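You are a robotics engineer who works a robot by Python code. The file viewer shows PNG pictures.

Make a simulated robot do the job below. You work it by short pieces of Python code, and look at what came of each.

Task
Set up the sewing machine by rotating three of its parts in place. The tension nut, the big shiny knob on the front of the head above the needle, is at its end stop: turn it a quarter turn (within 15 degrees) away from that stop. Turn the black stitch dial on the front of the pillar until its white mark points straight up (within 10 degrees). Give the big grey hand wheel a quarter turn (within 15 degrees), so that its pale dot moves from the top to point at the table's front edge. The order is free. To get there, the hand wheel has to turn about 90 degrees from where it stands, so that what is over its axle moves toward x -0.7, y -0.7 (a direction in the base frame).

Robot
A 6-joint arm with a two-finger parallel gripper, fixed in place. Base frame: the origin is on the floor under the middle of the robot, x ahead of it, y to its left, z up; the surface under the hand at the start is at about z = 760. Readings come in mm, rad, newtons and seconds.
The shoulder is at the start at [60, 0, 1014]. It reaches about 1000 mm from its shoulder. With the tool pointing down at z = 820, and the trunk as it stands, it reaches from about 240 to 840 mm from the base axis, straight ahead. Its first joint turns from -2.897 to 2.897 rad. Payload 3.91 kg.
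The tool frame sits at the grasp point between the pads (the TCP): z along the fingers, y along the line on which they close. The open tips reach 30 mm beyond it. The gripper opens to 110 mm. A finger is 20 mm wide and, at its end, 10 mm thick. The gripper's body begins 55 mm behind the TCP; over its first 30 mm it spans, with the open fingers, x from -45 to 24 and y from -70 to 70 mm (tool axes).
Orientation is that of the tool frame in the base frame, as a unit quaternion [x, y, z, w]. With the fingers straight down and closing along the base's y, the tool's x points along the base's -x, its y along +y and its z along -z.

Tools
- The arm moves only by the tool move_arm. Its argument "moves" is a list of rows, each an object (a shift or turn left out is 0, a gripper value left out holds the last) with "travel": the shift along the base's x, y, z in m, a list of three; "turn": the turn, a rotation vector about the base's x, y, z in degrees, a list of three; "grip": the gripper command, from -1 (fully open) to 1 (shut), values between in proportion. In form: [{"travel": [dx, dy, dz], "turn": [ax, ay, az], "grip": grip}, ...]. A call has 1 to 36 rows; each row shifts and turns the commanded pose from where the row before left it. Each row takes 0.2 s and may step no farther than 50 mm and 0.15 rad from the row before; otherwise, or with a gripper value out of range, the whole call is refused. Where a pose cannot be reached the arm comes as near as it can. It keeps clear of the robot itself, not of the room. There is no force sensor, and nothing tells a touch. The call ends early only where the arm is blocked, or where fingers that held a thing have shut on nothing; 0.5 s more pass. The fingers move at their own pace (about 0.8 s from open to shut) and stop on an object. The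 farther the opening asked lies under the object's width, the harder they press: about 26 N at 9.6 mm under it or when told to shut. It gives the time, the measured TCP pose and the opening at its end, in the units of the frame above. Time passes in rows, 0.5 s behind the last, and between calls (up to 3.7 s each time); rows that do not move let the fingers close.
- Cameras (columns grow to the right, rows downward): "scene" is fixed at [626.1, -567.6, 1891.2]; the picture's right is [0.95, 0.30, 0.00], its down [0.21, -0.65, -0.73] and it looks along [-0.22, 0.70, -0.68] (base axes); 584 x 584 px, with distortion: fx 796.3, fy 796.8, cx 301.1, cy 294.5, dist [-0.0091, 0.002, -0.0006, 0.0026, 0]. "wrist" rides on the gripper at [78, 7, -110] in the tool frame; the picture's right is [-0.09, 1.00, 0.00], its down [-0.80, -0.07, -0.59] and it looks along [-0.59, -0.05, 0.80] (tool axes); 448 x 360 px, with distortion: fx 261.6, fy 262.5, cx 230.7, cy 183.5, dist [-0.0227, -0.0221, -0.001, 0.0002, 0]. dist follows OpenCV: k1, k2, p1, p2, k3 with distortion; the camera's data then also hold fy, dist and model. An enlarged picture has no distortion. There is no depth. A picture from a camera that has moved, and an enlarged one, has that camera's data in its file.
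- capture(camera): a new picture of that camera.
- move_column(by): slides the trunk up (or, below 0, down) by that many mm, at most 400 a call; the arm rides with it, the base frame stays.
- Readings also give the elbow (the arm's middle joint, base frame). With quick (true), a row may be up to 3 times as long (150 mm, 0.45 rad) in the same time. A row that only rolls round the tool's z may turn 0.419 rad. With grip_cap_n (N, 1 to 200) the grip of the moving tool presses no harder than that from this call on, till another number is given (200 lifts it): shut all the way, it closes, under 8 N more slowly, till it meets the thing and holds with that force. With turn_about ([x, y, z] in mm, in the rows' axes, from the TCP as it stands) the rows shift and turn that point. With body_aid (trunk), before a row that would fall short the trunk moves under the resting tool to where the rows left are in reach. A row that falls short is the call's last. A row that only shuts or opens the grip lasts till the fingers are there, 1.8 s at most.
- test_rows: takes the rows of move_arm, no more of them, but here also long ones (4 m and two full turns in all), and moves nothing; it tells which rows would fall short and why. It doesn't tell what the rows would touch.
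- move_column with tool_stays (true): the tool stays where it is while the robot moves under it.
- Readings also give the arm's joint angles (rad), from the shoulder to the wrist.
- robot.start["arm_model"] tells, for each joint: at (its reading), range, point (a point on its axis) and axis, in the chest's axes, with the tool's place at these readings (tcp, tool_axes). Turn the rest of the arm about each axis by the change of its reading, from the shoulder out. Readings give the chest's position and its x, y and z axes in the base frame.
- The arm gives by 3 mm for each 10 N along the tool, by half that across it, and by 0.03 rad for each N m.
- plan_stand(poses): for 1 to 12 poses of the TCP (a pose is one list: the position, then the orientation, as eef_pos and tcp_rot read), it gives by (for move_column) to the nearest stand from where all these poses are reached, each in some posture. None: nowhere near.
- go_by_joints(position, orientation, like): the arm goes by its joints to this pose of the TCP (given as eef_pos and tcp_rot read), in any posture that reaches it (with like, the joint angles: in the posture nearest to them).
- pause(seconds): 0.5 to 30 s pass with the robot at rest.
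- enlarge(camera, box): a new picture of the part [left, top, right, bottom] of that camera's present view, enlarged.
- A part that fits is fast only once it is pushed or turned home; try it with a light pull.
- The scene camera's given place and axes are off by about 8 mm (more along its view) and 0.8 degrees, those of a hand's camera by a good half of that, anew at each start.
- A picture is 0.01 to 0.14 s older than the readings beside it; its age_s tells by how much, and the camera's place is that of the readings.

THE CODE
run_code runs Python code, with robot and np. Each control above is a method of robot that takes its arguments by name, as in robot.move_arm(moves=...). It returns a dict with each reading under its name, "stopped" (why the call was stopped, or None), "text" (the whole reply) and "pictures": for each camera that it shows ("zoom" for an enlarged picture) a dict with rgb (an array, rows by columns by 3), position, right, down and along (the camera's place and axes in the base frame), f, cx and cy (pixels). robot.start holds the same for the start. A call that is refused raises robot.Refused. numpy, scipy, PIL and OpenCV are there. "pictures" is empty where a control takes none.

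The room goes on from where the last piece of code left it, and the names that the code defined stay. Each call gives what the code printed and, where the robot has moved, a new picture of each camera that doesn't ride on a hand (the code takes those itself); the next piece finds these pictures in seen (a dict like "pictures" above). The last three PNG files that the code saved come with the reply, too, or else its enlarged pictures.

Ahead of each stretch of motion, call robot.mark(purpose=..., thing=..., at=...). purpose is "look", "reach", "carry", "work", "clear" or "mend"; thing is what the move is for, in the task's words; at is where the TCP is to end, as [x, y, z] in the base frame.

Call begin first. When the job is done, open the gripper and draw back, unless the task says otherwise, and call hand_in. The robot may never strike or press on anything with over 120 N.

Request:
begin()

```text
The code runs in /workdir/runs/start0.
t: 0.0
eef_pos: [463.5, 234.0, 1253.9]
tcp_rot: [-0.001, 1.0, 0.0, 0.0]
grip_width: 110.0
joint angles: [-0.663, 0.342, 0.0, 1.026, 0.0, 1.772, 0.663]
elbow: [136.0, 59.4, 1432.5]
trunk travel left (down, up): [-429.0, 111.0]
chest position: [-0.1, 0.8, 1014.3]
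chest axes: [[1.0, 0.0004, -0.0006], [-0.0004, 1.0, -0.0008], [0.0006, 0.0008, 1.0]]
at 0 s; pictures: scene
```

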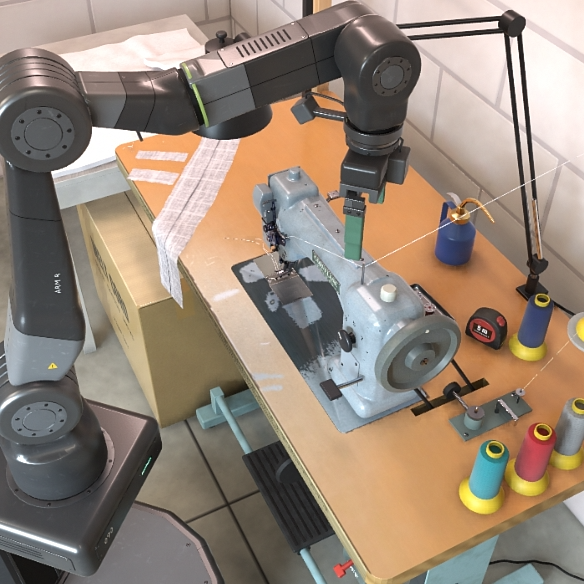

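```python
print(robot.start.keys())
for k,v in robot.start.items():
    if k!='pictures': print(k, v)
from PIL import Image
p=robot.start['pictures']['scene']
print({k:v for k,v in p.items() if k!='rgb'})
w=robot.capture(camera='wrist')
print({k:v for k,v in w['pictures']['wrist'].items() if k!='rgb'})
Image.fromarray(w['pictures']['wrist']['rgb']).resize((896,720),Image.LANCZOS).save('w0.png')
z=robot.enlarge(camera='scene',box=[220,150,500,430])
print({k:v for k,v in z['pictures']['zoom'].items() if k!='rgb'}, z['pictures']['zoom']['rgb'].shape)
Image.fromarray(z['pictures']['zoom']['rgb']).save('z0.png')
```

```text
dict_keys(['stopped', 'text', 't', 'eef_pos', 'tcp_rot', 'grip_width', 'joint angles', 'elbow', 'trunk travel left (down, up)', 'chest position', 'chest axes', 'pictures', 'arm_model'])
stopped None
text t: 0.0
eef_pos: [463.5, 234.0, 1253.9]
tcp_rot: [-0.001, 1.0, 0.0, 0.0]
grip_width: 110.0
joint angles: [-0.663, 0.342, 0.0, 1.026, 0.0, 1.772, 0.663]
elbow: [136.0, 59.4, 1432.5]
trunk travel left (down, up): [-429.0, 111.0]
chest position: [-0.1, 0.8, 1014.3]
chest axes: [[1.0, 0.0004, -0.0006], [-0.0004, 1.0, -0.0008], [0.0006, 0.0008, 1.0]]
t 0.0
eef_pos [463.5, 234.0, 1253.9]
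tcp_rot [-0.001, 1.0, 0.0, 0.0]
grip_width 110.0
joint angles [-0.663, 0.342, 0.0, 1.026, 0.0, 1.772, 0.663]
elbow [136.0, 59.4, 1432.5]
trunk travel left (down, up) [-429.0, 111.0]
chest position [-0.1, 0.8, 1014.3]
chest axes [[1.0, 0.0004, -0.0006], [-0.0004, 1.0, -0.0008], [0.0006, 0.0008, 1.0]]
arm_model {'at': [-0.6634, 0.34261, 0.0, 1.02695, 0.0, 1.77221, 0.66305], 'range': [[-2.86234, 2.86234], [-1.46608, 2.05949], [0.0, 0.0], [0.03491, 2.6529], [-2.86234, 2.86234], [-2.00713, 2.00713], [-3.00197, 3.00197]], 'point': [[59.5, -0.6, -179.8], [59.4, -0.8, 0.2], [93.5, 25.8, 121.7], [135.8, 58.8, 422.1], [232.7, 134.5, 396.2], [461.7, 230.9, 445.4], [461.7, 231.0, 375.4]], 'axis': [[0.0006, 0.0008, -1.0], [-0.6158, 0.7879, 0.0002], [0.0, 0.0, 0.0], [-0.6158, 0.7879, 0.0002], [0.7718, 0.6032, 0.2009], [-0.6158, 0.7879, 0.0002], [0.0006, 0.0007, -1.0]], 'slides': [False, False, False, False, False, False, False], 'tcp': [461.8, 231.1, 240.4], 'tool_axes': [[-1.0, -0.0004, -0.0006], [-0.0004, 1.0, 0.0007], [0.0006, 0.0007, -1.0]]}
{'position': array([ 626.1, -567.6, 1891.2]), 'right': array([0.9524, 0.3047, 0.    ]), 'down': array([ 0.2078, -0.6497, -0.7312]), 'along': array([-0.2228,  0.6964, -0.6821]), 'f': 796.3, 'cx': 301.1, 'cy': 294.5, 'fy': 796.8, 'dist': array([-0.0091,  0.002 , -0.0006,  0.0026,  0.    ]), 'model': 'radial', 'age_s': 0.054}
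{'position': array([ 385.3,  239.8, 1363.2]), 'right': array([ 0.0887,  0.9961, -0.0024]), 'down': array([ 0.8015, -0.07  ,  0.5939]), 'along': array([ 0.5913, -0.0546, -0.8046]), 'f': 261.6, 'cx': 230.7, 'cy': 183.5, 'fy': 262.5, 'dist': array([-0.0227, -0.0221, -0.001 ,  0.0002,  0.    ]), 'model': 'radial', 'age_s': 0.035}
{'position': array([ 626.1, -567.6, 1891.2]), 'right': array([0.9524, 0.3047, 0.    ]), 'down': array([ 0.2078, -0.6497, -0.7312]), 'along': array([-0.2228,  0.6964, -0.6821]), 'f': 1660.4, 'cx': 169.5, 'cy': 301.1, 'age_s': 0.054} (584, 584, 3)
at 0 s; pictures: w0.png, z0.png
```

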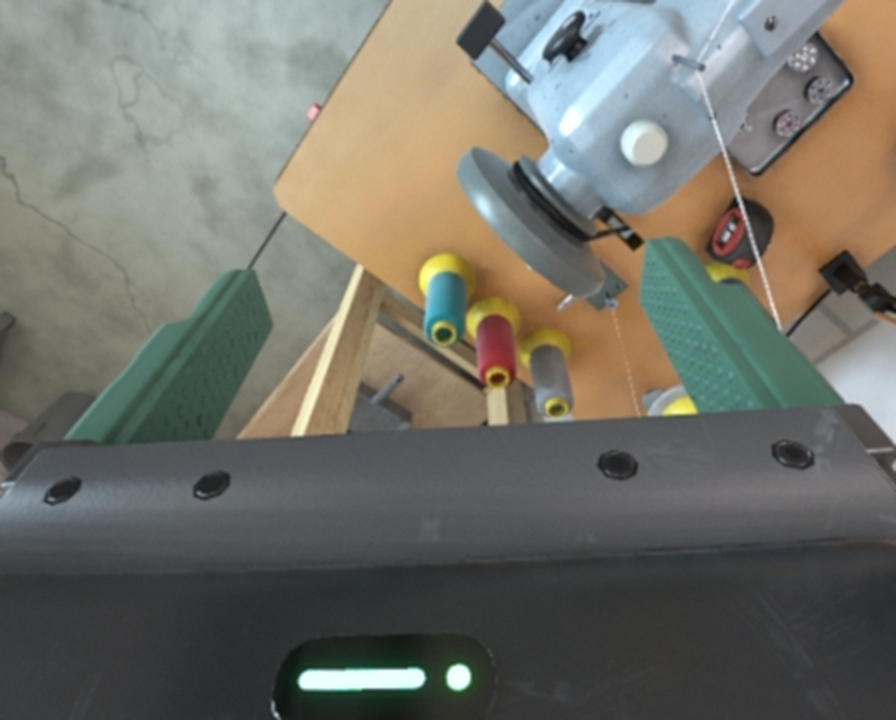

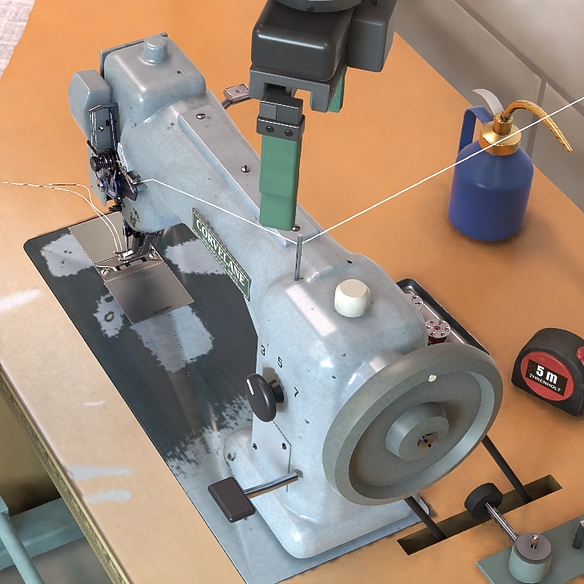

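```python
S0=robot.start['pictures']['scene']; W0=w['pictures']['wrist']
def zoom(cam,box,name):
    z=robot.enlarge(camera=cam,box=box)['pictures']['zoom']
    im=Image.fromarray(z['rgb']); im.save(name); return z
Zn=zoom('scene',[240,195,320,275],'zn.png')
Zd=zoom('scene',[305,305,385,385],'zd.png')
Zw=zoom('scene',[365,300,475,410],'zw.png')
for z in (Zn,Zd,Zw): print({k:v for k,v in z.items() if k in('f','cx','cy')}, z['rgb'].shape)
```

```text
{'f': 5806.2, 'cx': 446.2, 'cy': 725.6} (584, 584, 3)
{'f': 5812.3, 'cx': -28.2, 'cy': -76.7} (584, 584, 3)
{'f': 4229.9, 'cx': -339.2, 'cy': -29.4} (584, 584, 3)
at 0 s; pictures: zn.png, zd.png, zw.png
```

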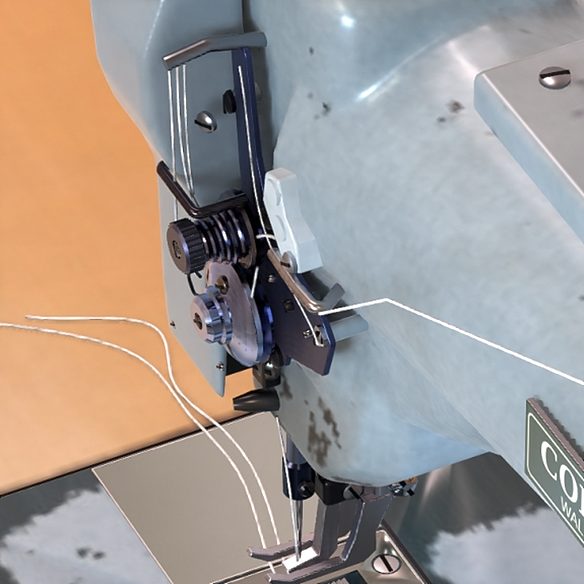

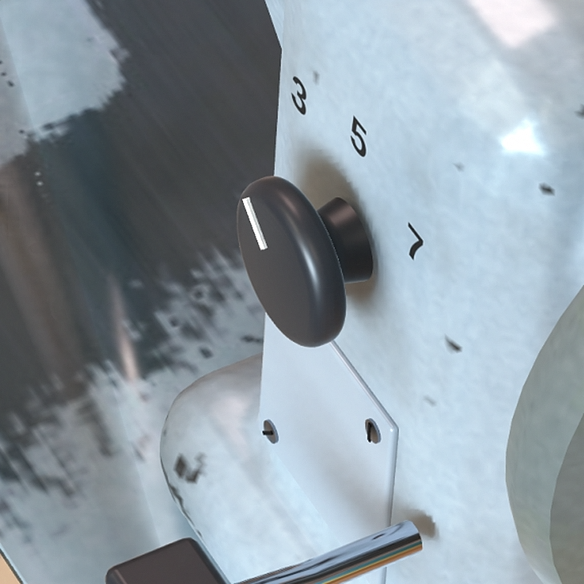

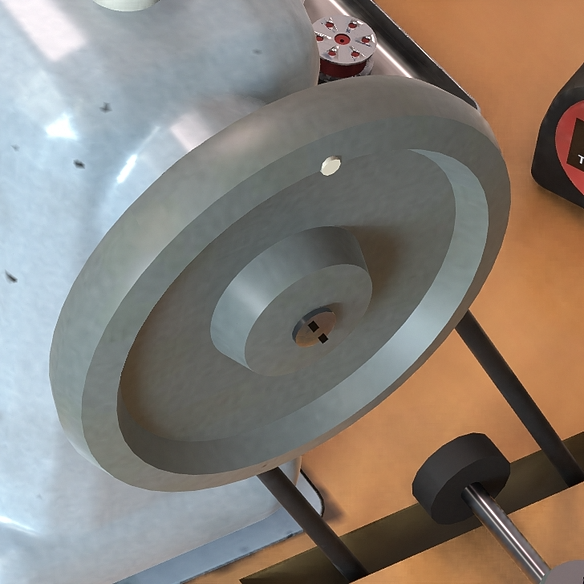

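```python
Zn2=zoom('scene',[254,214,294,254],'zn2.png')
Ww=zoom('wrist',[210,0,390,180],'ww.png')
Wd=zoom('wrist',[220,0,320,80],'wd.png')
for z in (Zn2,Ww,Wd): print({k:v for k,v in z.items() if k!='rgb'}, z['rgb'].shape)
```

```text
{'position': array([ 626.1, -567.6, 1891.2]), 'right': array([0.9524, 0.3047, 0.    ]), 'down': array([ 0.2078, -0.6497, -0.7312]), 'along': array([-0.2228,  0.6964, -0.6821]), 'f': 11612.5, 'cx': 687.5, 'cy': 1174.0, 'age_s': 0.054} (584, 584, 3)
{'position': array([ 385.3,  239.8, 1363.2]), 'right': array([ 0.0887,  0.9961, -0.0024]), 'down': array([ 0.8015, -0.07  ,  0.5939]), 'along': array([ 0.5913, -0.0546, -0.8046]), 'f': 502.8, 'cx': 84.9, 'cy': 364.9, 'age_s': 0.035} (358, 448, 3)
{'position': array([ 385.3,  239.8, 1363.2]), 'right': array([ 0.0887,  0.9961, -0.0024]), 'down': array([ 0.8015, -0.07  ,  0.5939]), 'along': array([ 0.5913, -0.0546, -0.8046]), 'f': 1126.0, 'cx': 51.1, 'cy': 803.7, 'age_s': 0.035} (358, 448, 3)
at 0 s; pictures: zn2.png, ww.png, wd.png
```

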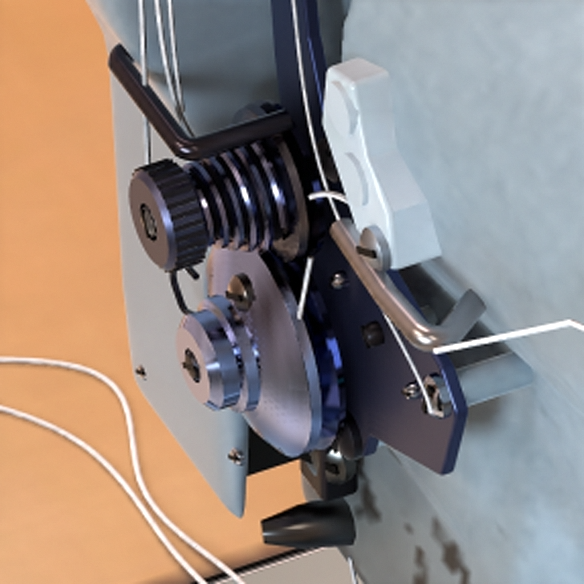

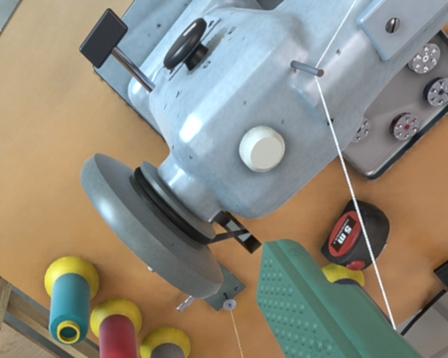

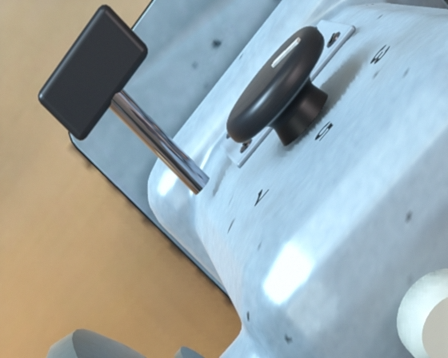

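```python
import cv2
from scipy.spatial.transform import Rotation as Rot
from scipy.optimize import least_squares
np.set_printoptions(precision=3,suppress=True)
def axes(c):
    R=np.array([c['right'],c['down'],c['along']],float).T
    U,_,Vt=np.linalg.svd(R); return U@Vt
def ray(c,u,v):
    K=np.array([[c['f'],0,c['cx']],[0,c.get('fy',c['f']),c['cy']],[0,0,1.]])
    if 'dist' in c:
        x,y=cv2.undistortPoints(np.array([[[u,v]]],float),K,np.array(c['dist'],float))[0,0]
    else: x,y=(u-K[0,2])/K[0,0],(v-K[1,2])/K[1,1]
    d=axes(c)@np.array([x,y,1]); return np.array(c['position'],float),d/np.linalg.norm(d)
def proj(c,P):
    P=np.atleast_2d(np.array(P,float))
    Q=(P-np.array(c['position']))@axes(c)
    K=np.array([[c['f'],0,c['cx']],[0,c.get('fy',c['f']),c['cy']],[0,0,1.]])
    uv,_=cv2.projectPoints(Q,np.zeros(3),np.zeros(3),K,np.array(c.get('dist',np.zeros(5)),float))
    return uv[:,0,:]
def tri(*obs):
    A=np.zeros((3,3));b=np.zeros(3);rs=[]
    for c,u,v in obs:
        o,d=ray(c,u,v);M=np.eye(3)-np.outer(d,d);A+=M;b+=M@o;rs.append((o,M))
    P=np.linalg.solve(A,b)
    return P,[round(float(np.linalg.norm(M@(P-o))),1) for o,M in rs]
def onplane(c,u,v,p0,n):
    o,d=ray(c,u,v);n=np.array(n,float);return o+d*((np.array(p0)-o)@n)/(d@n)
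Z0=z0=robot.enlarge(camera='scene',box=[220,150,500,430])['pictures']['zoom']
print('cap',tri((Z0,352,290),(Ww,266,153)))
print('post top',tri((Z0,300,238),(Ww,320,73)))
print('post base',tri((Z0,297,279),(Ww,294,65)))
print('mark outer',tri((Zd,247,199),(Wd,299,39)))
print('mark inner',tri((Zd,264,248),(Wd,273,64)))
print('lever base',tri((Zd,417,535),(Wd,203,186)))
print('7',tri((Zd,415,241),(Wd,262,197)))
print('5',tri((Zd,359,137),(Wd,324,131)))
print('3',tri((Zd,299,96),(Wd,380,54)))
print('screw',tri((Z0,296,229),(Ww,393,25)))
print('teal top',tri((S0,494,449),(W0,443/2,333/2)))
print('red top',tri((S0,543,431),(W0,497/2,377/2)))
for uv in [(116,148),(375,575),(200,290),(300,452),(232,266),(340,432),(583,487)]:
    print(uv,onplane(S0,*uv,[0,0,760],[0,0,1]))
for uv in [(388,0),(273,190),(360,265)]:
    print(uv,onplane(W0,uv[0]/2,uv[1]/2,[0,0,760],[0,0,1]))
```

```text
cap (array([ 474.231,  341.652, 1049.053]), [4.4, 4.4])
post top (array([ 429.928,  353.104, 1080.024]), [3.8, 3.8])
post base (array([ 430.22 ,  353.738, 1038.708]), [3.2, 3.2])
mark outer (array([408.284, 310.066, 965.518]), [1.2, 1.2])
mark inner (array([414.255, 303.858, 957.871]), [1.1, 1.1])
lever base (array([455.595, 289.997, 890.575]), [2.0, 2.0])
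7 (array([448.085, 299.273, 974.918]), [2.2, 2.2])
5 (array([430.746, 314.852, 986.929]), [2.1, 2.1])
3 (array([413.515, 330.873, 979.487]), [1.6, 1.6])
screw (array([ 416.114,  400.18 , 1046.826]), [4.1, 4.1])
teal top (array([679.382, 196.18 , 908.996]), [5.0, 5.0])
red top (array([744.644, 250.475, 907.96 ]), [7.3, 7.3])
(116, 148) [-372.038  971.791  760.   ]
(375, 575) [552.214  28.895 760.   ]
(200, 290) [ 50.42  535.852 760.   ]
(300, 452) [375.561 208.817 760.   ]
(232, 266) [ 86.412 627.843 760.   ]
(340, 432) [429.523 270.826 760.   ]
(583, 487) [842.312 284.693 760.   ]
(388, 0) [389.883 167.428 760.   ]
(273, 190) [557.795   4.593 760.   ]
(360, 265) [659.619  86.089 760.   ]
at 0 s; pictures: 010_zoom.png
```

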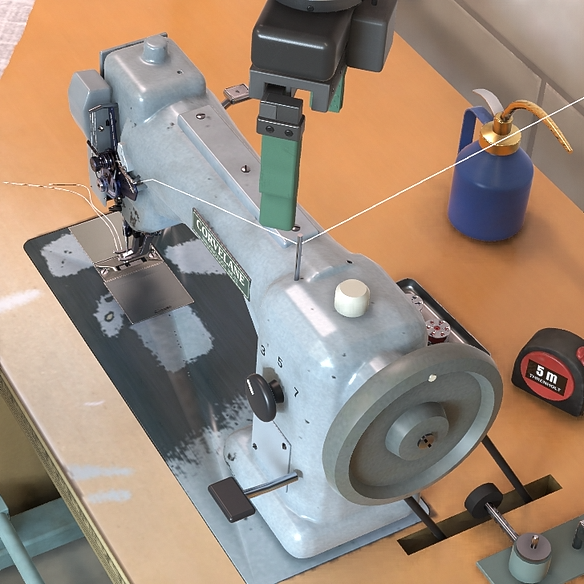

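```python
Ww2=zoom('wrist',[220,65,330,153],'tmp.png')
def big(c,name,s=2,pts=None,lines=None):
    im=cv2.resize(c['rgb'],None,fx=s,fy=s,interpolation=cv2.INTER_CUBIC).copy()
    if lines is not None:
        for L in lines:
            uv=(proj(c,L)+.5)*s-.5
            cv2.polylines(im,[np.round(uv*16).astype(np.int32)],False,(0,255,0),1,cv2.LINE_AA,4)
    if pts is not None:
        for uv in (proj(c,pts)+.5)*s-.5:
            cv2.drawMarker(im,tuple(int(round(x)) for x in uv),(255,0,0),cv2.MARKER_CROSS,12,1)
    Image.fromarray(im).save(name)
big(Ww2,'ww2.png',2)
big(Zw,'zw2.png',2)
Zg=zoom('scene',[285,80,425,270],'zg.png')
print(Zg['rgb'].shape,Zg['f'],Zg['cx'],Zg['cy'])
```

```text
(584, 584, 3) 2448.2 126.5 659.2
at 0 s; pictures: ww2.png, zw2.png, zg.png
```

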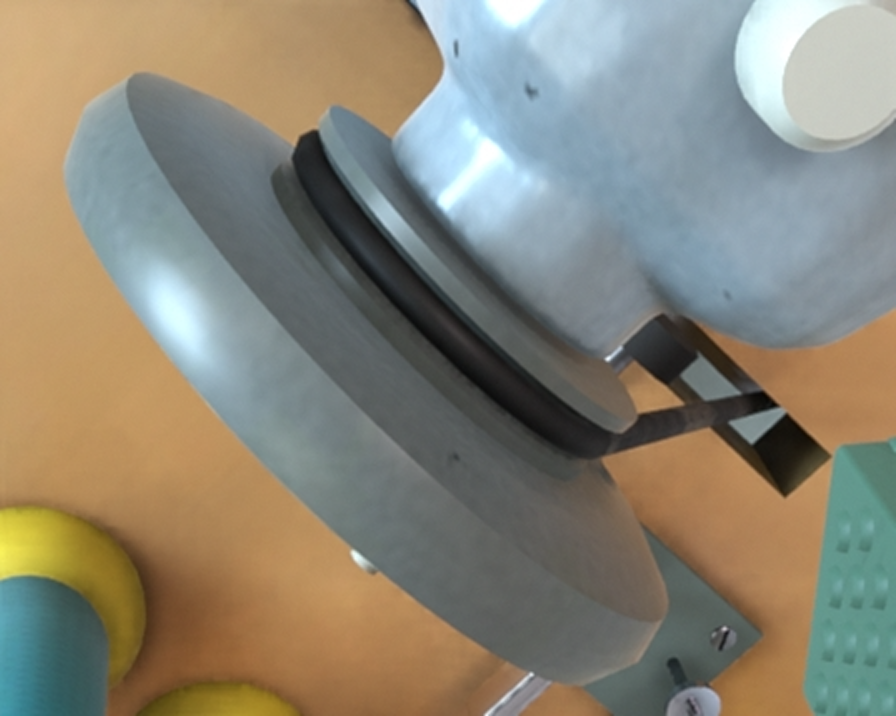

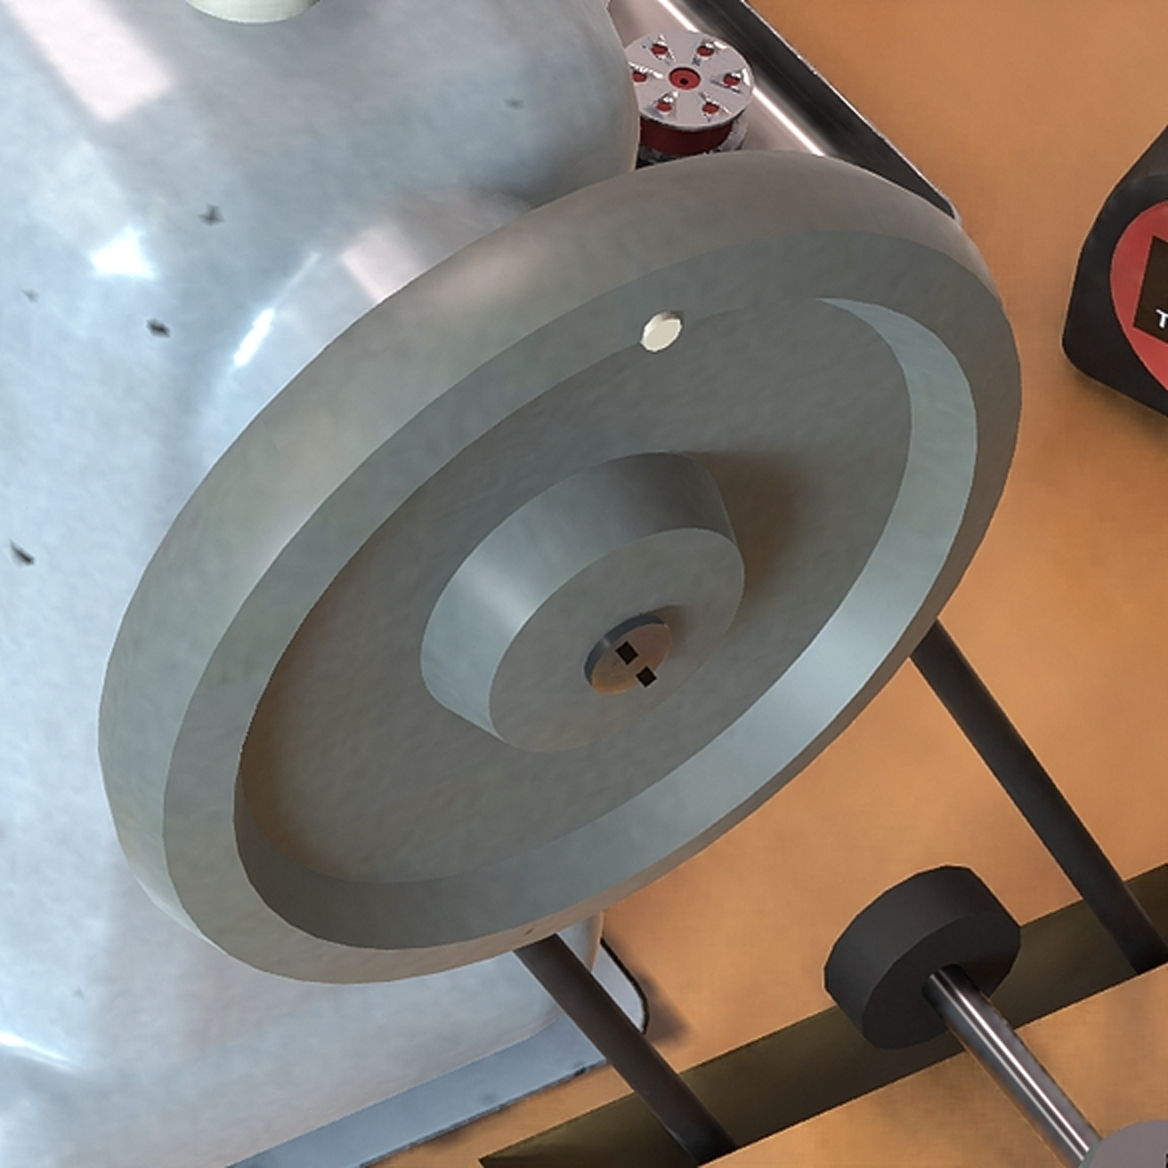

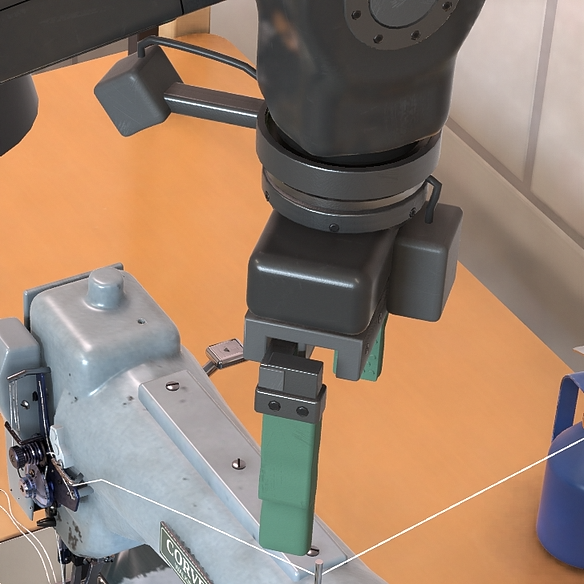

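```python
def pose(r): return np.array(r['eef_pos'],float),Rot.from_quat(r['tcp_rot']).as_matrix()
def finger_lines(r):
    p,R=pose(r);g=r['grip_width']/2;L=[]
    for s in(-1,1):
        L.append(np.array([[-10,s*g,30],[10,s*g,30],[10,s*(g+10),30],[-10,s*(g+10),30],[-10,s*g,30]])@R.T+p)
        L.append(np.array([[-10,s*g,30],[-10,s*g,-30],[10,s*g,-30],[10,s*g,30]])@R.T+p)
    return L
r0=robot.start
Zf=zoom('scene',[325,195,395,265],'tmp.png')
big(Zf,'a.png',2,lines=finger_lines(r0))
Wl=zoom('wrist',[60,120,160,200],'tmp.png');Wr=zoom('wrist',[300,105,400,185],'tmp.png')
big(Wl,'b.png',2,lines=finger_lines(r0));big(Wr,'c.png',2,lines=finger_lines(r0))
import os; os.remove('tmp.png')
```

```text
at 0 s; pictures: a.png, b.png, c.png
```

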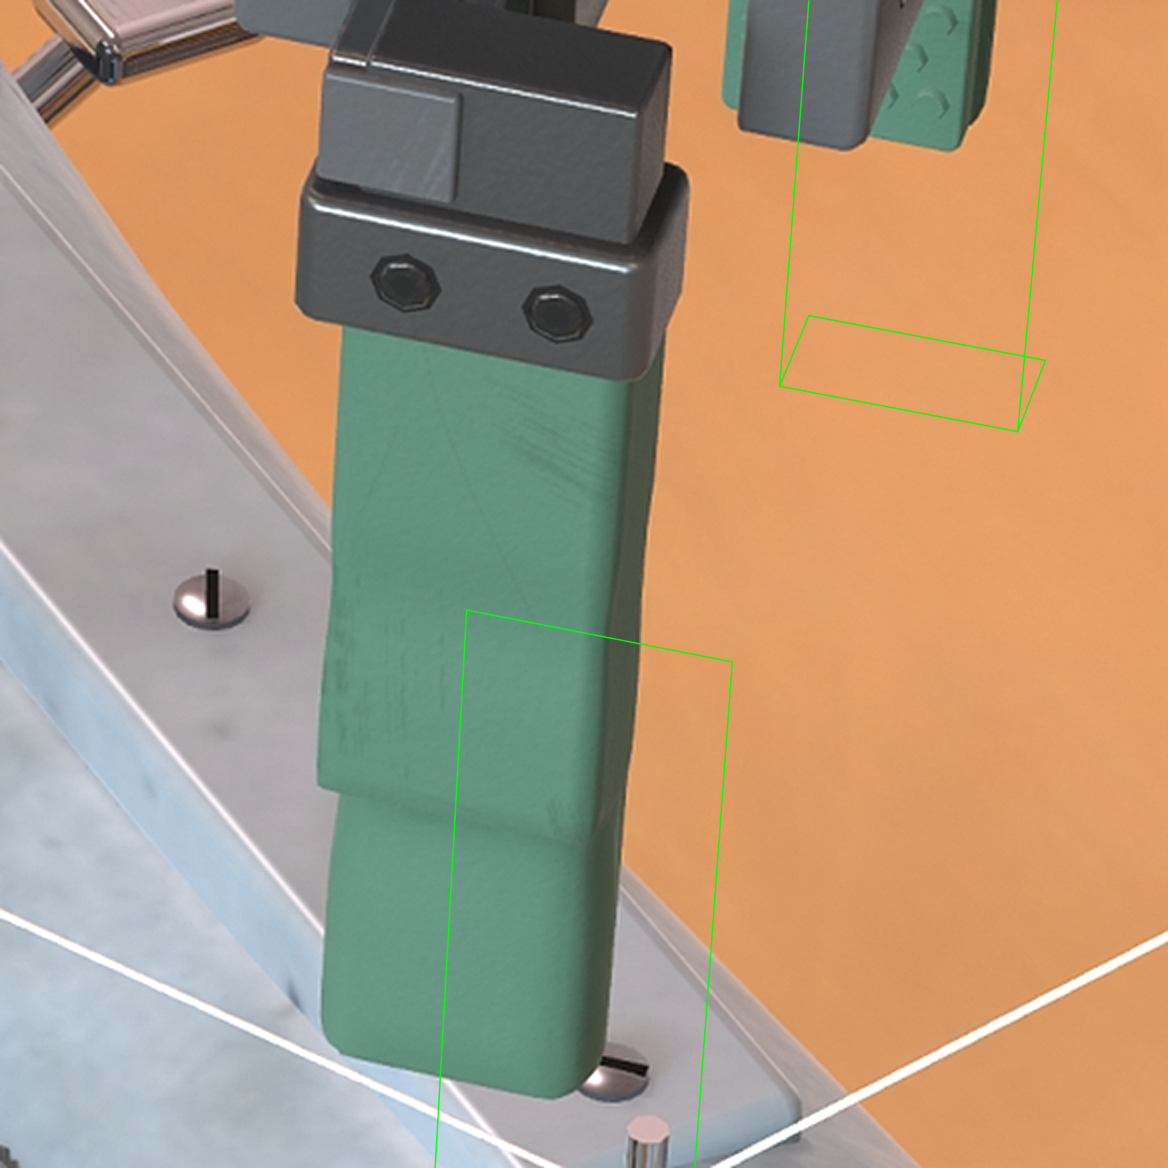

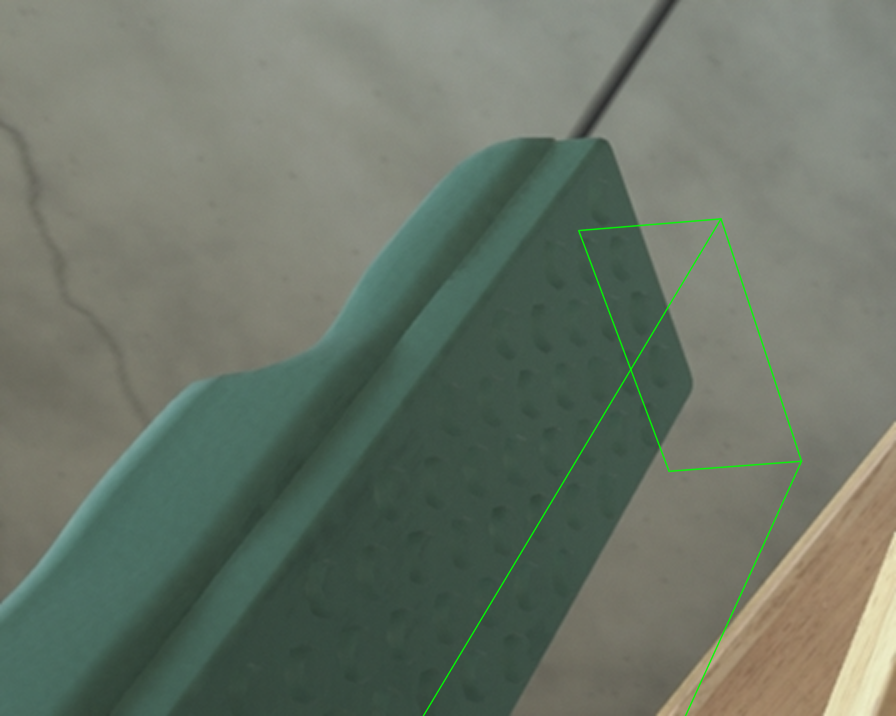

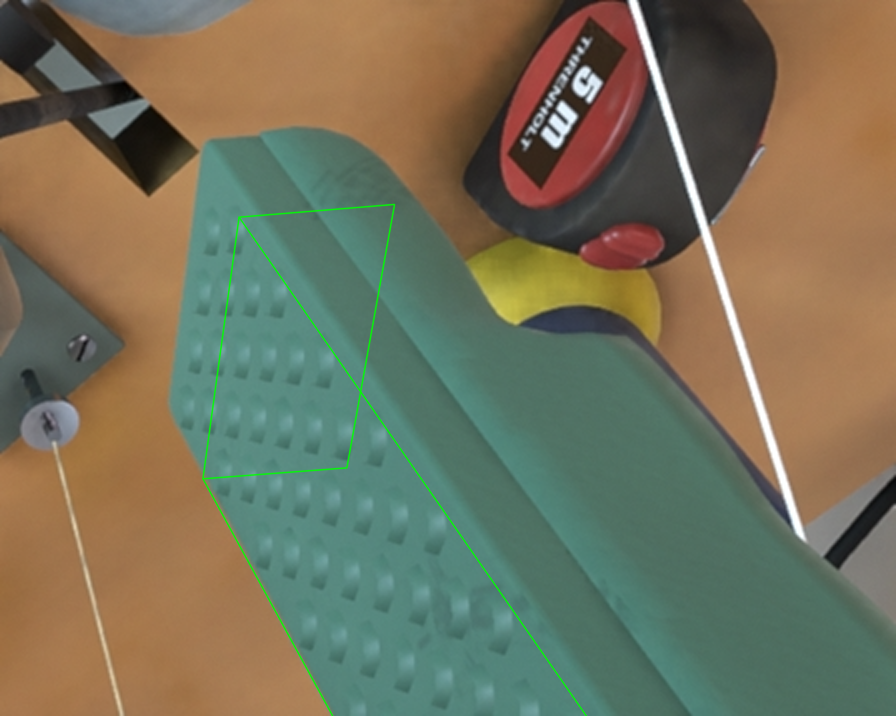

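```python
def zz(cam,box):
    r=robot.enlarge(camera=cam,box=box); z=r['pictures']['zoom']; z['cam']=cam; return z
for c in (S0,Z0,Zn,Zd,Zw,Zn2,Zg,Zf): c['cam']='scene'
for c in (W0,Ww,Wd,Ww2,Wl,Wr): c['cam']='wrist'
Zs=zz('scene',[434,370,584,520]); big(Zs,'a.png',2)
Ws=zz('wrist',[200,120,325,220]); big(Ws,'b.png',2)
Wt=zz('wrist',[300,0,425,100]); big(Wt,'c.png',2)
```

```text
at 0 s; pictures: a.png, b.png, c.png
```

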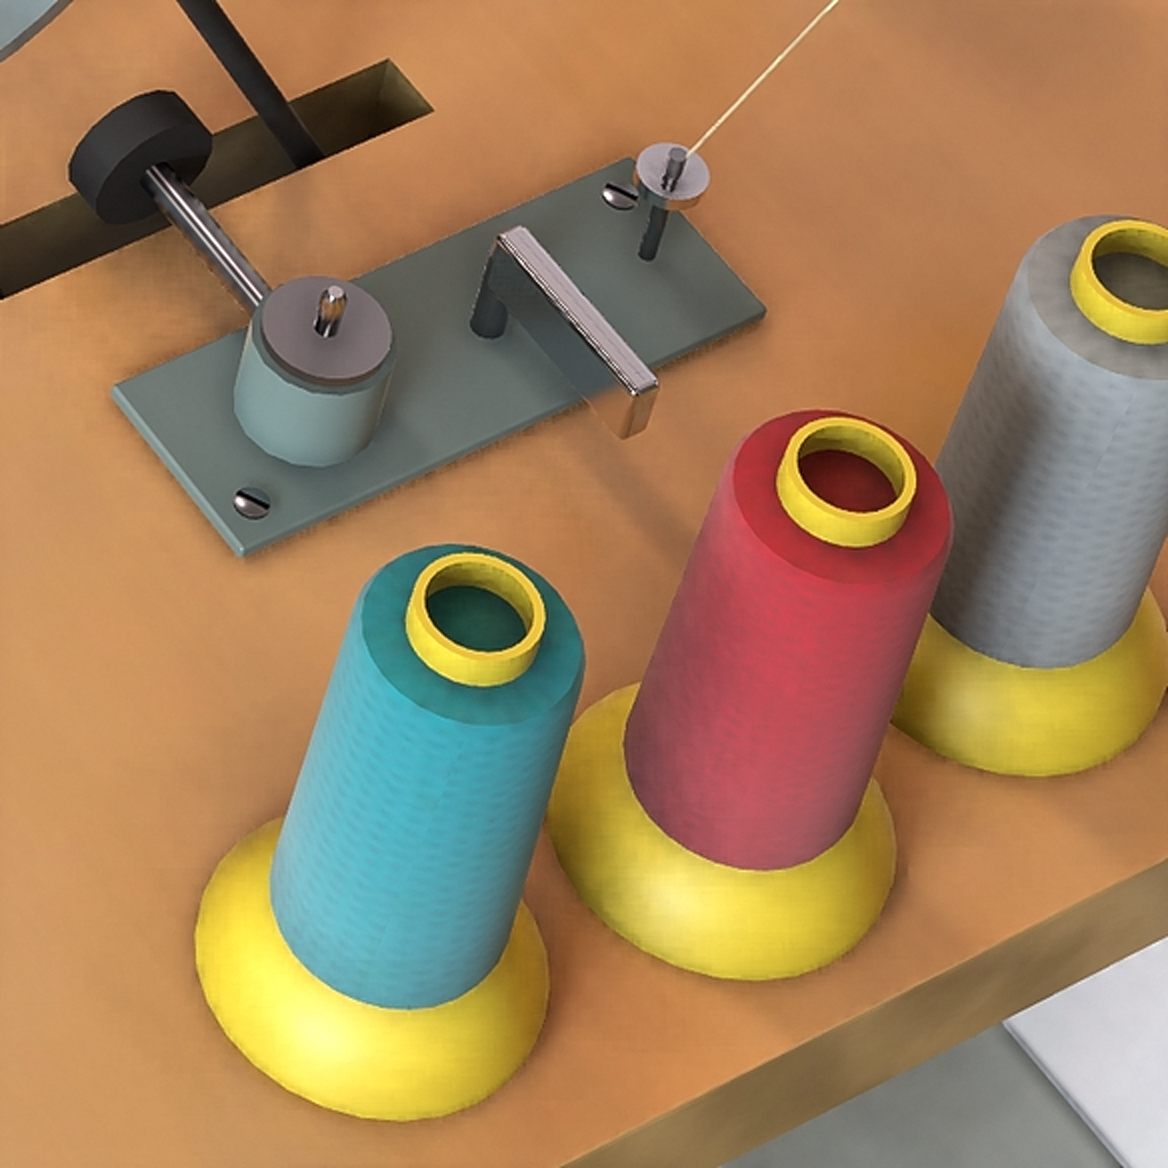

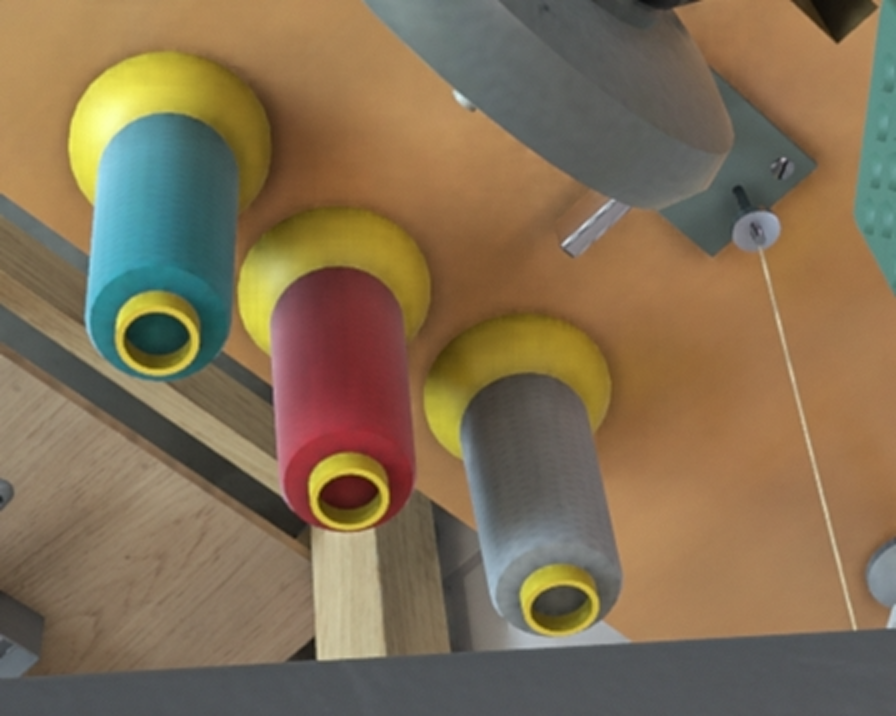

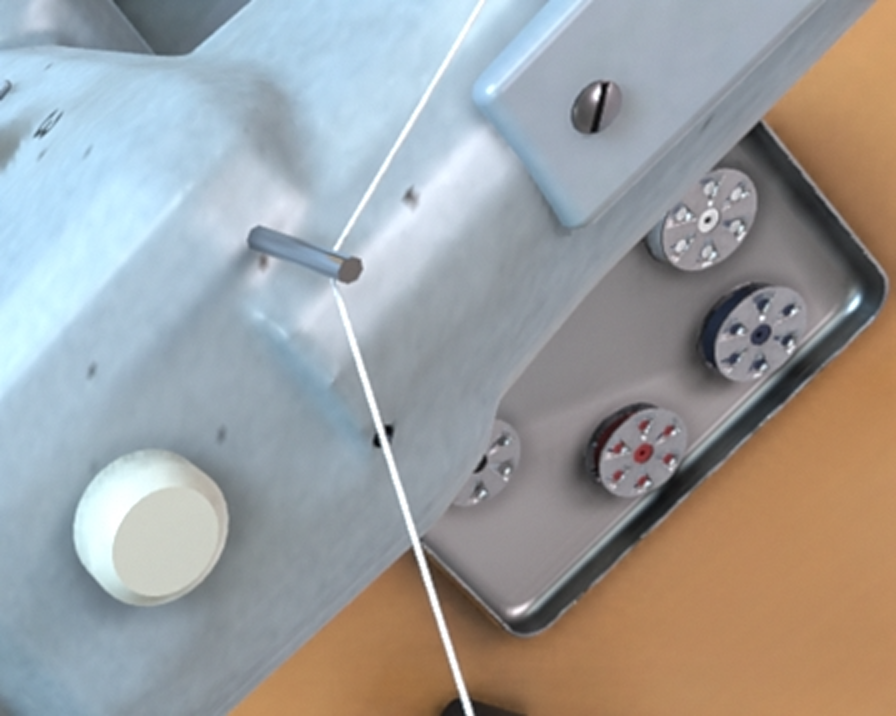

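```python
Zt=zz('scene',[345,245,445,345]); big(Zt,'a.png',2)
Zl=zz('scene',[300,350,400,450]); big(Zl,'b.png',2)
big(Wd,'c.png',2)
```

```text
at 0 s; pictures: a.png, b.png, c.png
```

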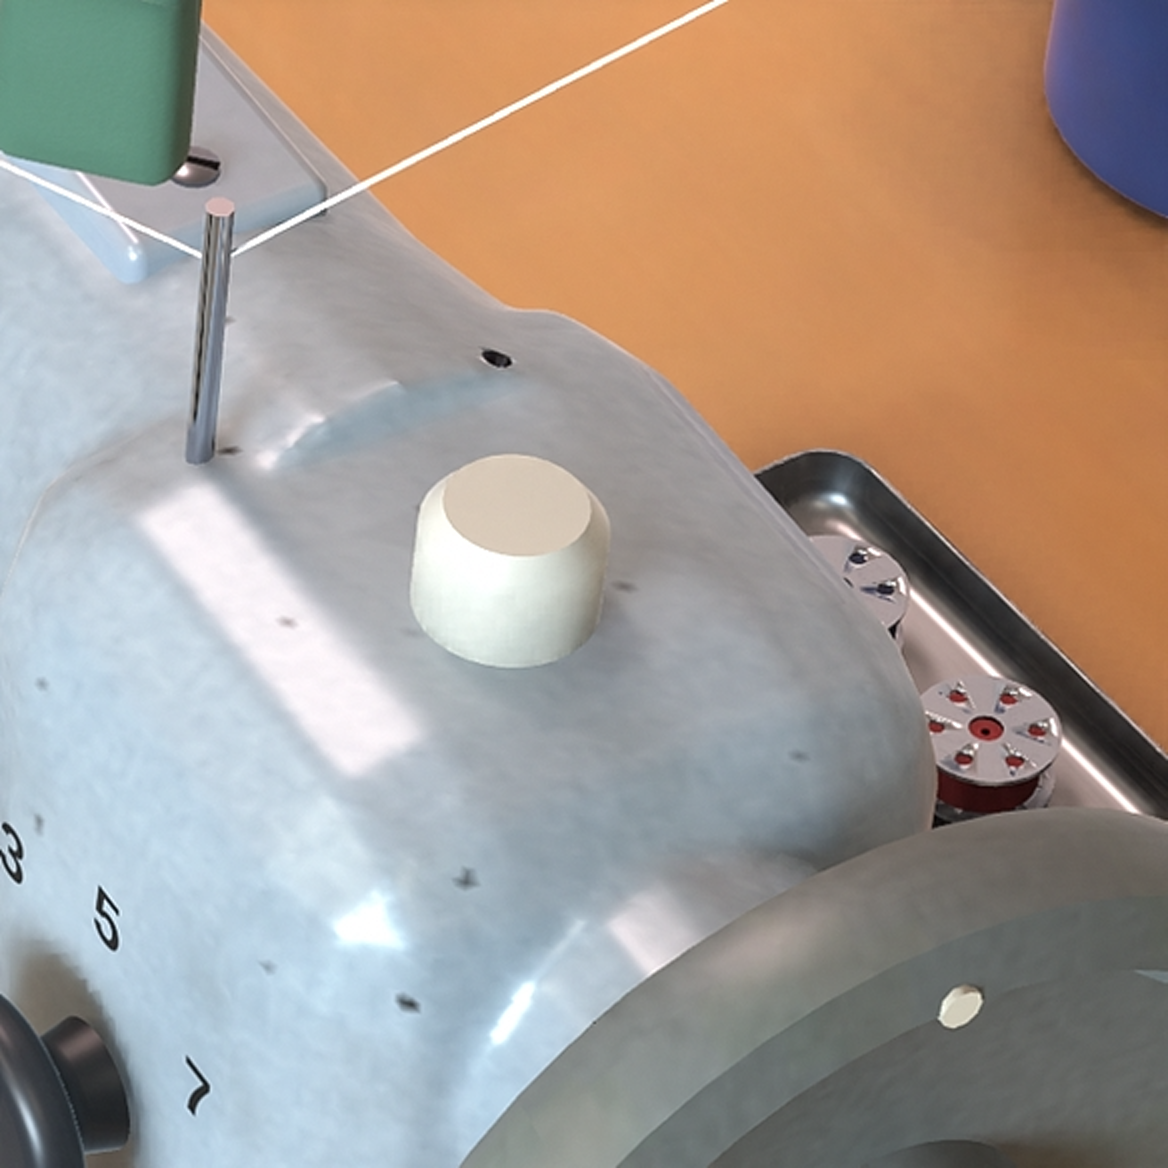

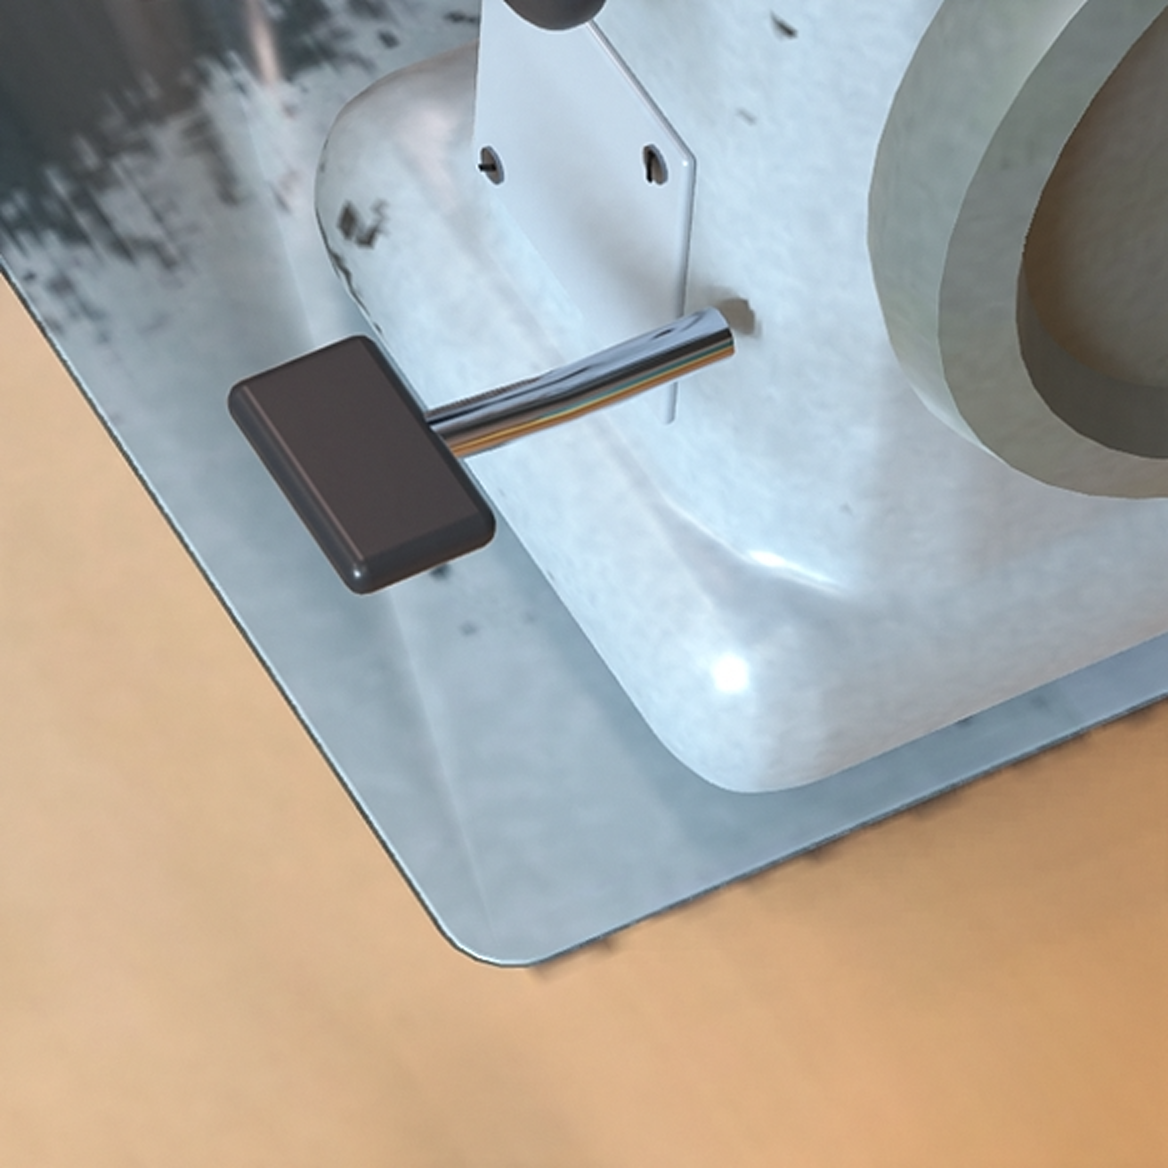

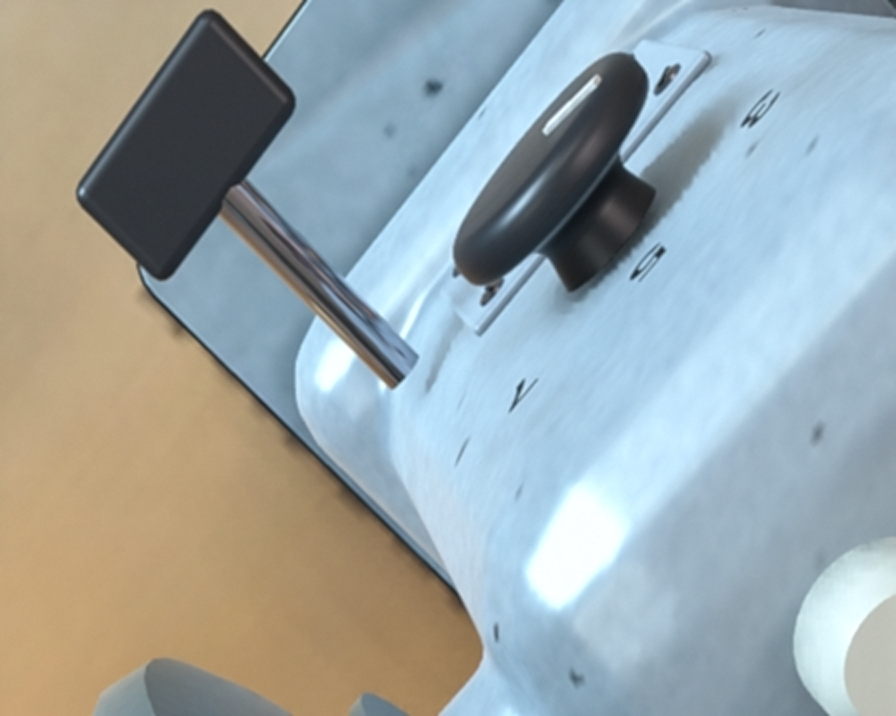

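```python
def h(u,v,s=2): return ((u+.5)/s-.5,(v+.5)/s-.5)
F={
'cap':[(Zt,*h(516,505)),(Wt,*h(165,542))],
'post':[(Zt,*h(220,206)),(Wt,*h(350,269))],
'hole':[(Zt,*h(496,358)),(Wt,*h(383,436))],
'redbob':[(Zt,*h(986,729)),(Wt,*h(644,453))],
'screw1':[(Zt,*h(196,165)),(Wt,*h(598,107))],
'sp1':[(Zt,*h(287,622)),(Wt,*h(92,370)),(Wd,*h(818,433))],
'sp2':[(Zt,*h(466,879)),(Wd,*h(576,678))],
'sp3':[(Zt,*h(407,1002)),(Wd,*h(496,632))],
'sp4':[(Zt,*h(228,451)),(Wt,*h(263,262))],
'bed1':[(Zl,*h(440,570)),(Wd,*h(433,88))],
'bed2':[(Zl,*h(469,628)),(Wd,*h(390,131))],
'plL':[(Zl,*h(488,165)),(Wd,*h(667,78))],
'plR':[(Zl,*h(652,165)),(Wd,*h(491,291))],
'mo':[(Zd,247,199),(Wd,*h(598,77))],
'mi':[(Zd,264,248),(Wd,*h(545,130))],
'teal':[(Zs,*h(479,603)),(Ws,*h(156,340))],
'red':[(Zs,*h(850,467)),(Ws,*h(349,497))],
'wscrew':[(Zs,*h(620,195)),(Ws,*h(782,167))],
'wpost':[(Zs,*h(677,153)),(Ws,*h(760,237))],
'wcorner':[(Zs,*h(765,313)),(Ws,*h(714,254))],
'slot1':[(Zs,*h(389,59)),(Ww2,*h(830,456))],
'slot2':[(Zs,*h(435,110)),(Ww2,*h(786,497))],
'dot':[(Zw,*h(661,333)),(Ww2,*h(361,563))],
}
def T(r,x,y,z):
    p,R=pose(r);return p+R@np.array([x,y,z],float)
KN=[(Wl,*h(606,137),T(r0,10,-55,30),.5),(Wl,*h(696,385),T(r0,-10,-55,30),.5),
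    (Wr,*h(204,140),T(r0,10,55,30),.5),(Wr,*h(168,412),T(r0,-10,55,30),.5),
    (Zf,*h(961,154),T(r0,-10,55,30),1.),(Zf,*h(319,1056),T(r0,10,-65,30),1.5),(Zf,*h(580,1107),T(r0,-10,-65,30),1.5)]
CAL={'scene':np.zeros(6),'wrist':np.zeros(6)}
def cc(c,cal=None):
    cal=CAL if cal is None else cal
    x=cal[c['cam']];R=axes(c);d=dict(c)
    d['position']=np.array(c['position'])+R@x[:3]
    R2=R@Rot.from_rotvec(x[3:]).as_matrix()
    v=c.get('view')
    if v is not None and v in cal:
        d['position']=d['position']+cal[v][:3];R2=Rot.from_rotvec(cal[v][3:]).as_matrix()@R2
    d['right'],d['down'],d['along']=R2.T;return d
def miss(c,u,v,P):
    o,d=ray(c,u,v);R=np.array([c['right'],c['down']]);e=(P-o)-d*((P-o)@d);return R@e
def BA(views=(),verbose=True):
    global PT,CAL
    names=[n for n in F if len(F[n])>1];keys=['scene','wrist']+list(views)
    x0=np.concatenate([CAL.get(k,np.zeros(6)) for k in keys]+[tri(*[(cc(c),u,v) for c,u,v in F[n]])[0] for n in names])
    nk=6*len(keys)
    def res(x):
        cal={k:x[6*i:6*i+6] for i,k in enumerate(keys)};cache={}
        def C(c):
            if id(c) not in cache: cache[id(c)]=cc(c,cal)
            return cache[id(c)]
        r=[x[:3]/[5,5,9],x[3:6]/.009,x[6:9]/[3,3,5],x[9:12]/.005]
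        for k in views: r+=[cal[k][:3]/.5,cal[k][3:]/.002]
        for i,n in enumerate(names):
            P=x[nk+3*i:nk+3*i+3]
            for c,u,v in F[n]: r.append(miss(C(c),u,v,P)/.35)
        for c,u,v,P,s in KN:
            c2=dict(c);c2.pop('view',None)
            r.append(miss(cc(c2,cal),u,v,P)/s)
        return np.concatenate(r)
    s=least_squares(res,x0,x_scale=np.concatenate([np.tile([1,1,1,.002,.002,.002],len(keys)),np.ones(len(x0)-nk)]),loss='soft_l1',f_scale=2)
    x=s.x;CAL={k:x[6*i:6*i+6] for i,k in enumerate(keys)}
    PT={n:x[nk+3*i:nk+3*i+3] for i,n in enumerate(names)}
    sd=np.sqrt(np.diag(np.linalg.inv(s.jac.T@s.jac)))
    for k in keys: print(k,CAL[k][:3],np.degrees(CAL[k][3:]))
    if verbose:
        for i,n in enumerate(names): print(n,PT[n].round(1),sd[nk+3*i:nk+3*i+3].round(1),[round(float(np.linalg.norm(miss(cc(c),u,v,PT[n]))),2) for c,u,v in F[n]])
        print([miss(cc(c),u,v,P).round(1) for c,u,v,P,s in KN])
BA()
```

```text
scene [-0.573 -0.479 15.355] [-1.174  0.402 -0.316]
wrist [4.103 4.458 6.85 ] [ 0.128  0.317 -0.264]
cap [ 485.8  354.5 1012.1] [1.  1.5 2.8] [0.06, 0.06]
post [ 438.5  370.3 1039.5] [0.9 1.5 2.5] [0.12, 0.13]
hole [473.8 399.4 996.2] [1.1 2.  3.2] [0.03, 0.03]
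redbob [535.8 580.3 769.3] [2.2 5.5 7.6] [0.04, 0.04]
screw1 [423.1 427.  994.8] [1.1 2.3 3.4] [0.28, 0.3]
sp1 [458.2 342.8 992.4] [1.  1.4 3. ] [0.0, 0.07, 0.07]
sp2 [491.7 310.2 984.7] [1.1 1.3 3.1] [0.07, 0.07]
sp3 [487.3 299.6 970. ] [1.2 1.3 3.2] [0.05, 0.06]
sp4 [442.3 372.2 993.4] [1.1 1.7 3.1] [0.03, 0.04]
bed1 [423.4 314.  757.1] [1.9 2.1 6.1] [0.07, 0.08]
bed2 [430.6 304.4 757.4] [1.9 2.1 6. ] [0.1, 0.11]
plL [418.6 356.4 803.2] [2.1 2.3 5.6] [1.43, 3.81]
plR [451.2 312.8 862.9] [1.5 1.7 4.6] [0.1, 0.11]
mo [416.2 321.4 920.7] [1.3 1.5 3.8] [0.3, 0.35]
mi [422.8 314.1 914.1] [1.3 1.5 3.9] [0.04, 0.05]
teal [696.5 198.8 885.7] [2.8 1.7 4.6] [0.09, 0.09]
red [761.8 254.4 884.7] [3.4 2.  4.9] [0.19, 0.19]
wscrew [721.5 417.8 760.2] [3.4 3.5 6.8] [0.06, 0.06]
wpost [728.9 402.6 795.8] [3.4 3.3 6.3] [0.23, 0.22]
wcorner [757.6 396.9 756.6] [3.8 3.4 6.9] [0.32, 0.32]
slot1 [664.9 445.5 756.1] [3.  3.7 6.9] [0.08, 0.08]
slot2 [677.5 434.  755.3] [3.1 3.6 6.9] [0.04, 0.04]
dot [ 561.7  278.  1015.4] [1.4 1.1 2.8] [0.16, 0.16]
[array([ 0.2, -0.2]), array([0.2, 0.6]), array([-0.2, -0.4]), array([-0.2, -0. ]), array([-0. , -0.1]), array([ 0.6, -1. ]), array([ 0.5, -0.6])]
at 0 s; pictures: none, as the robot has not moved
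```

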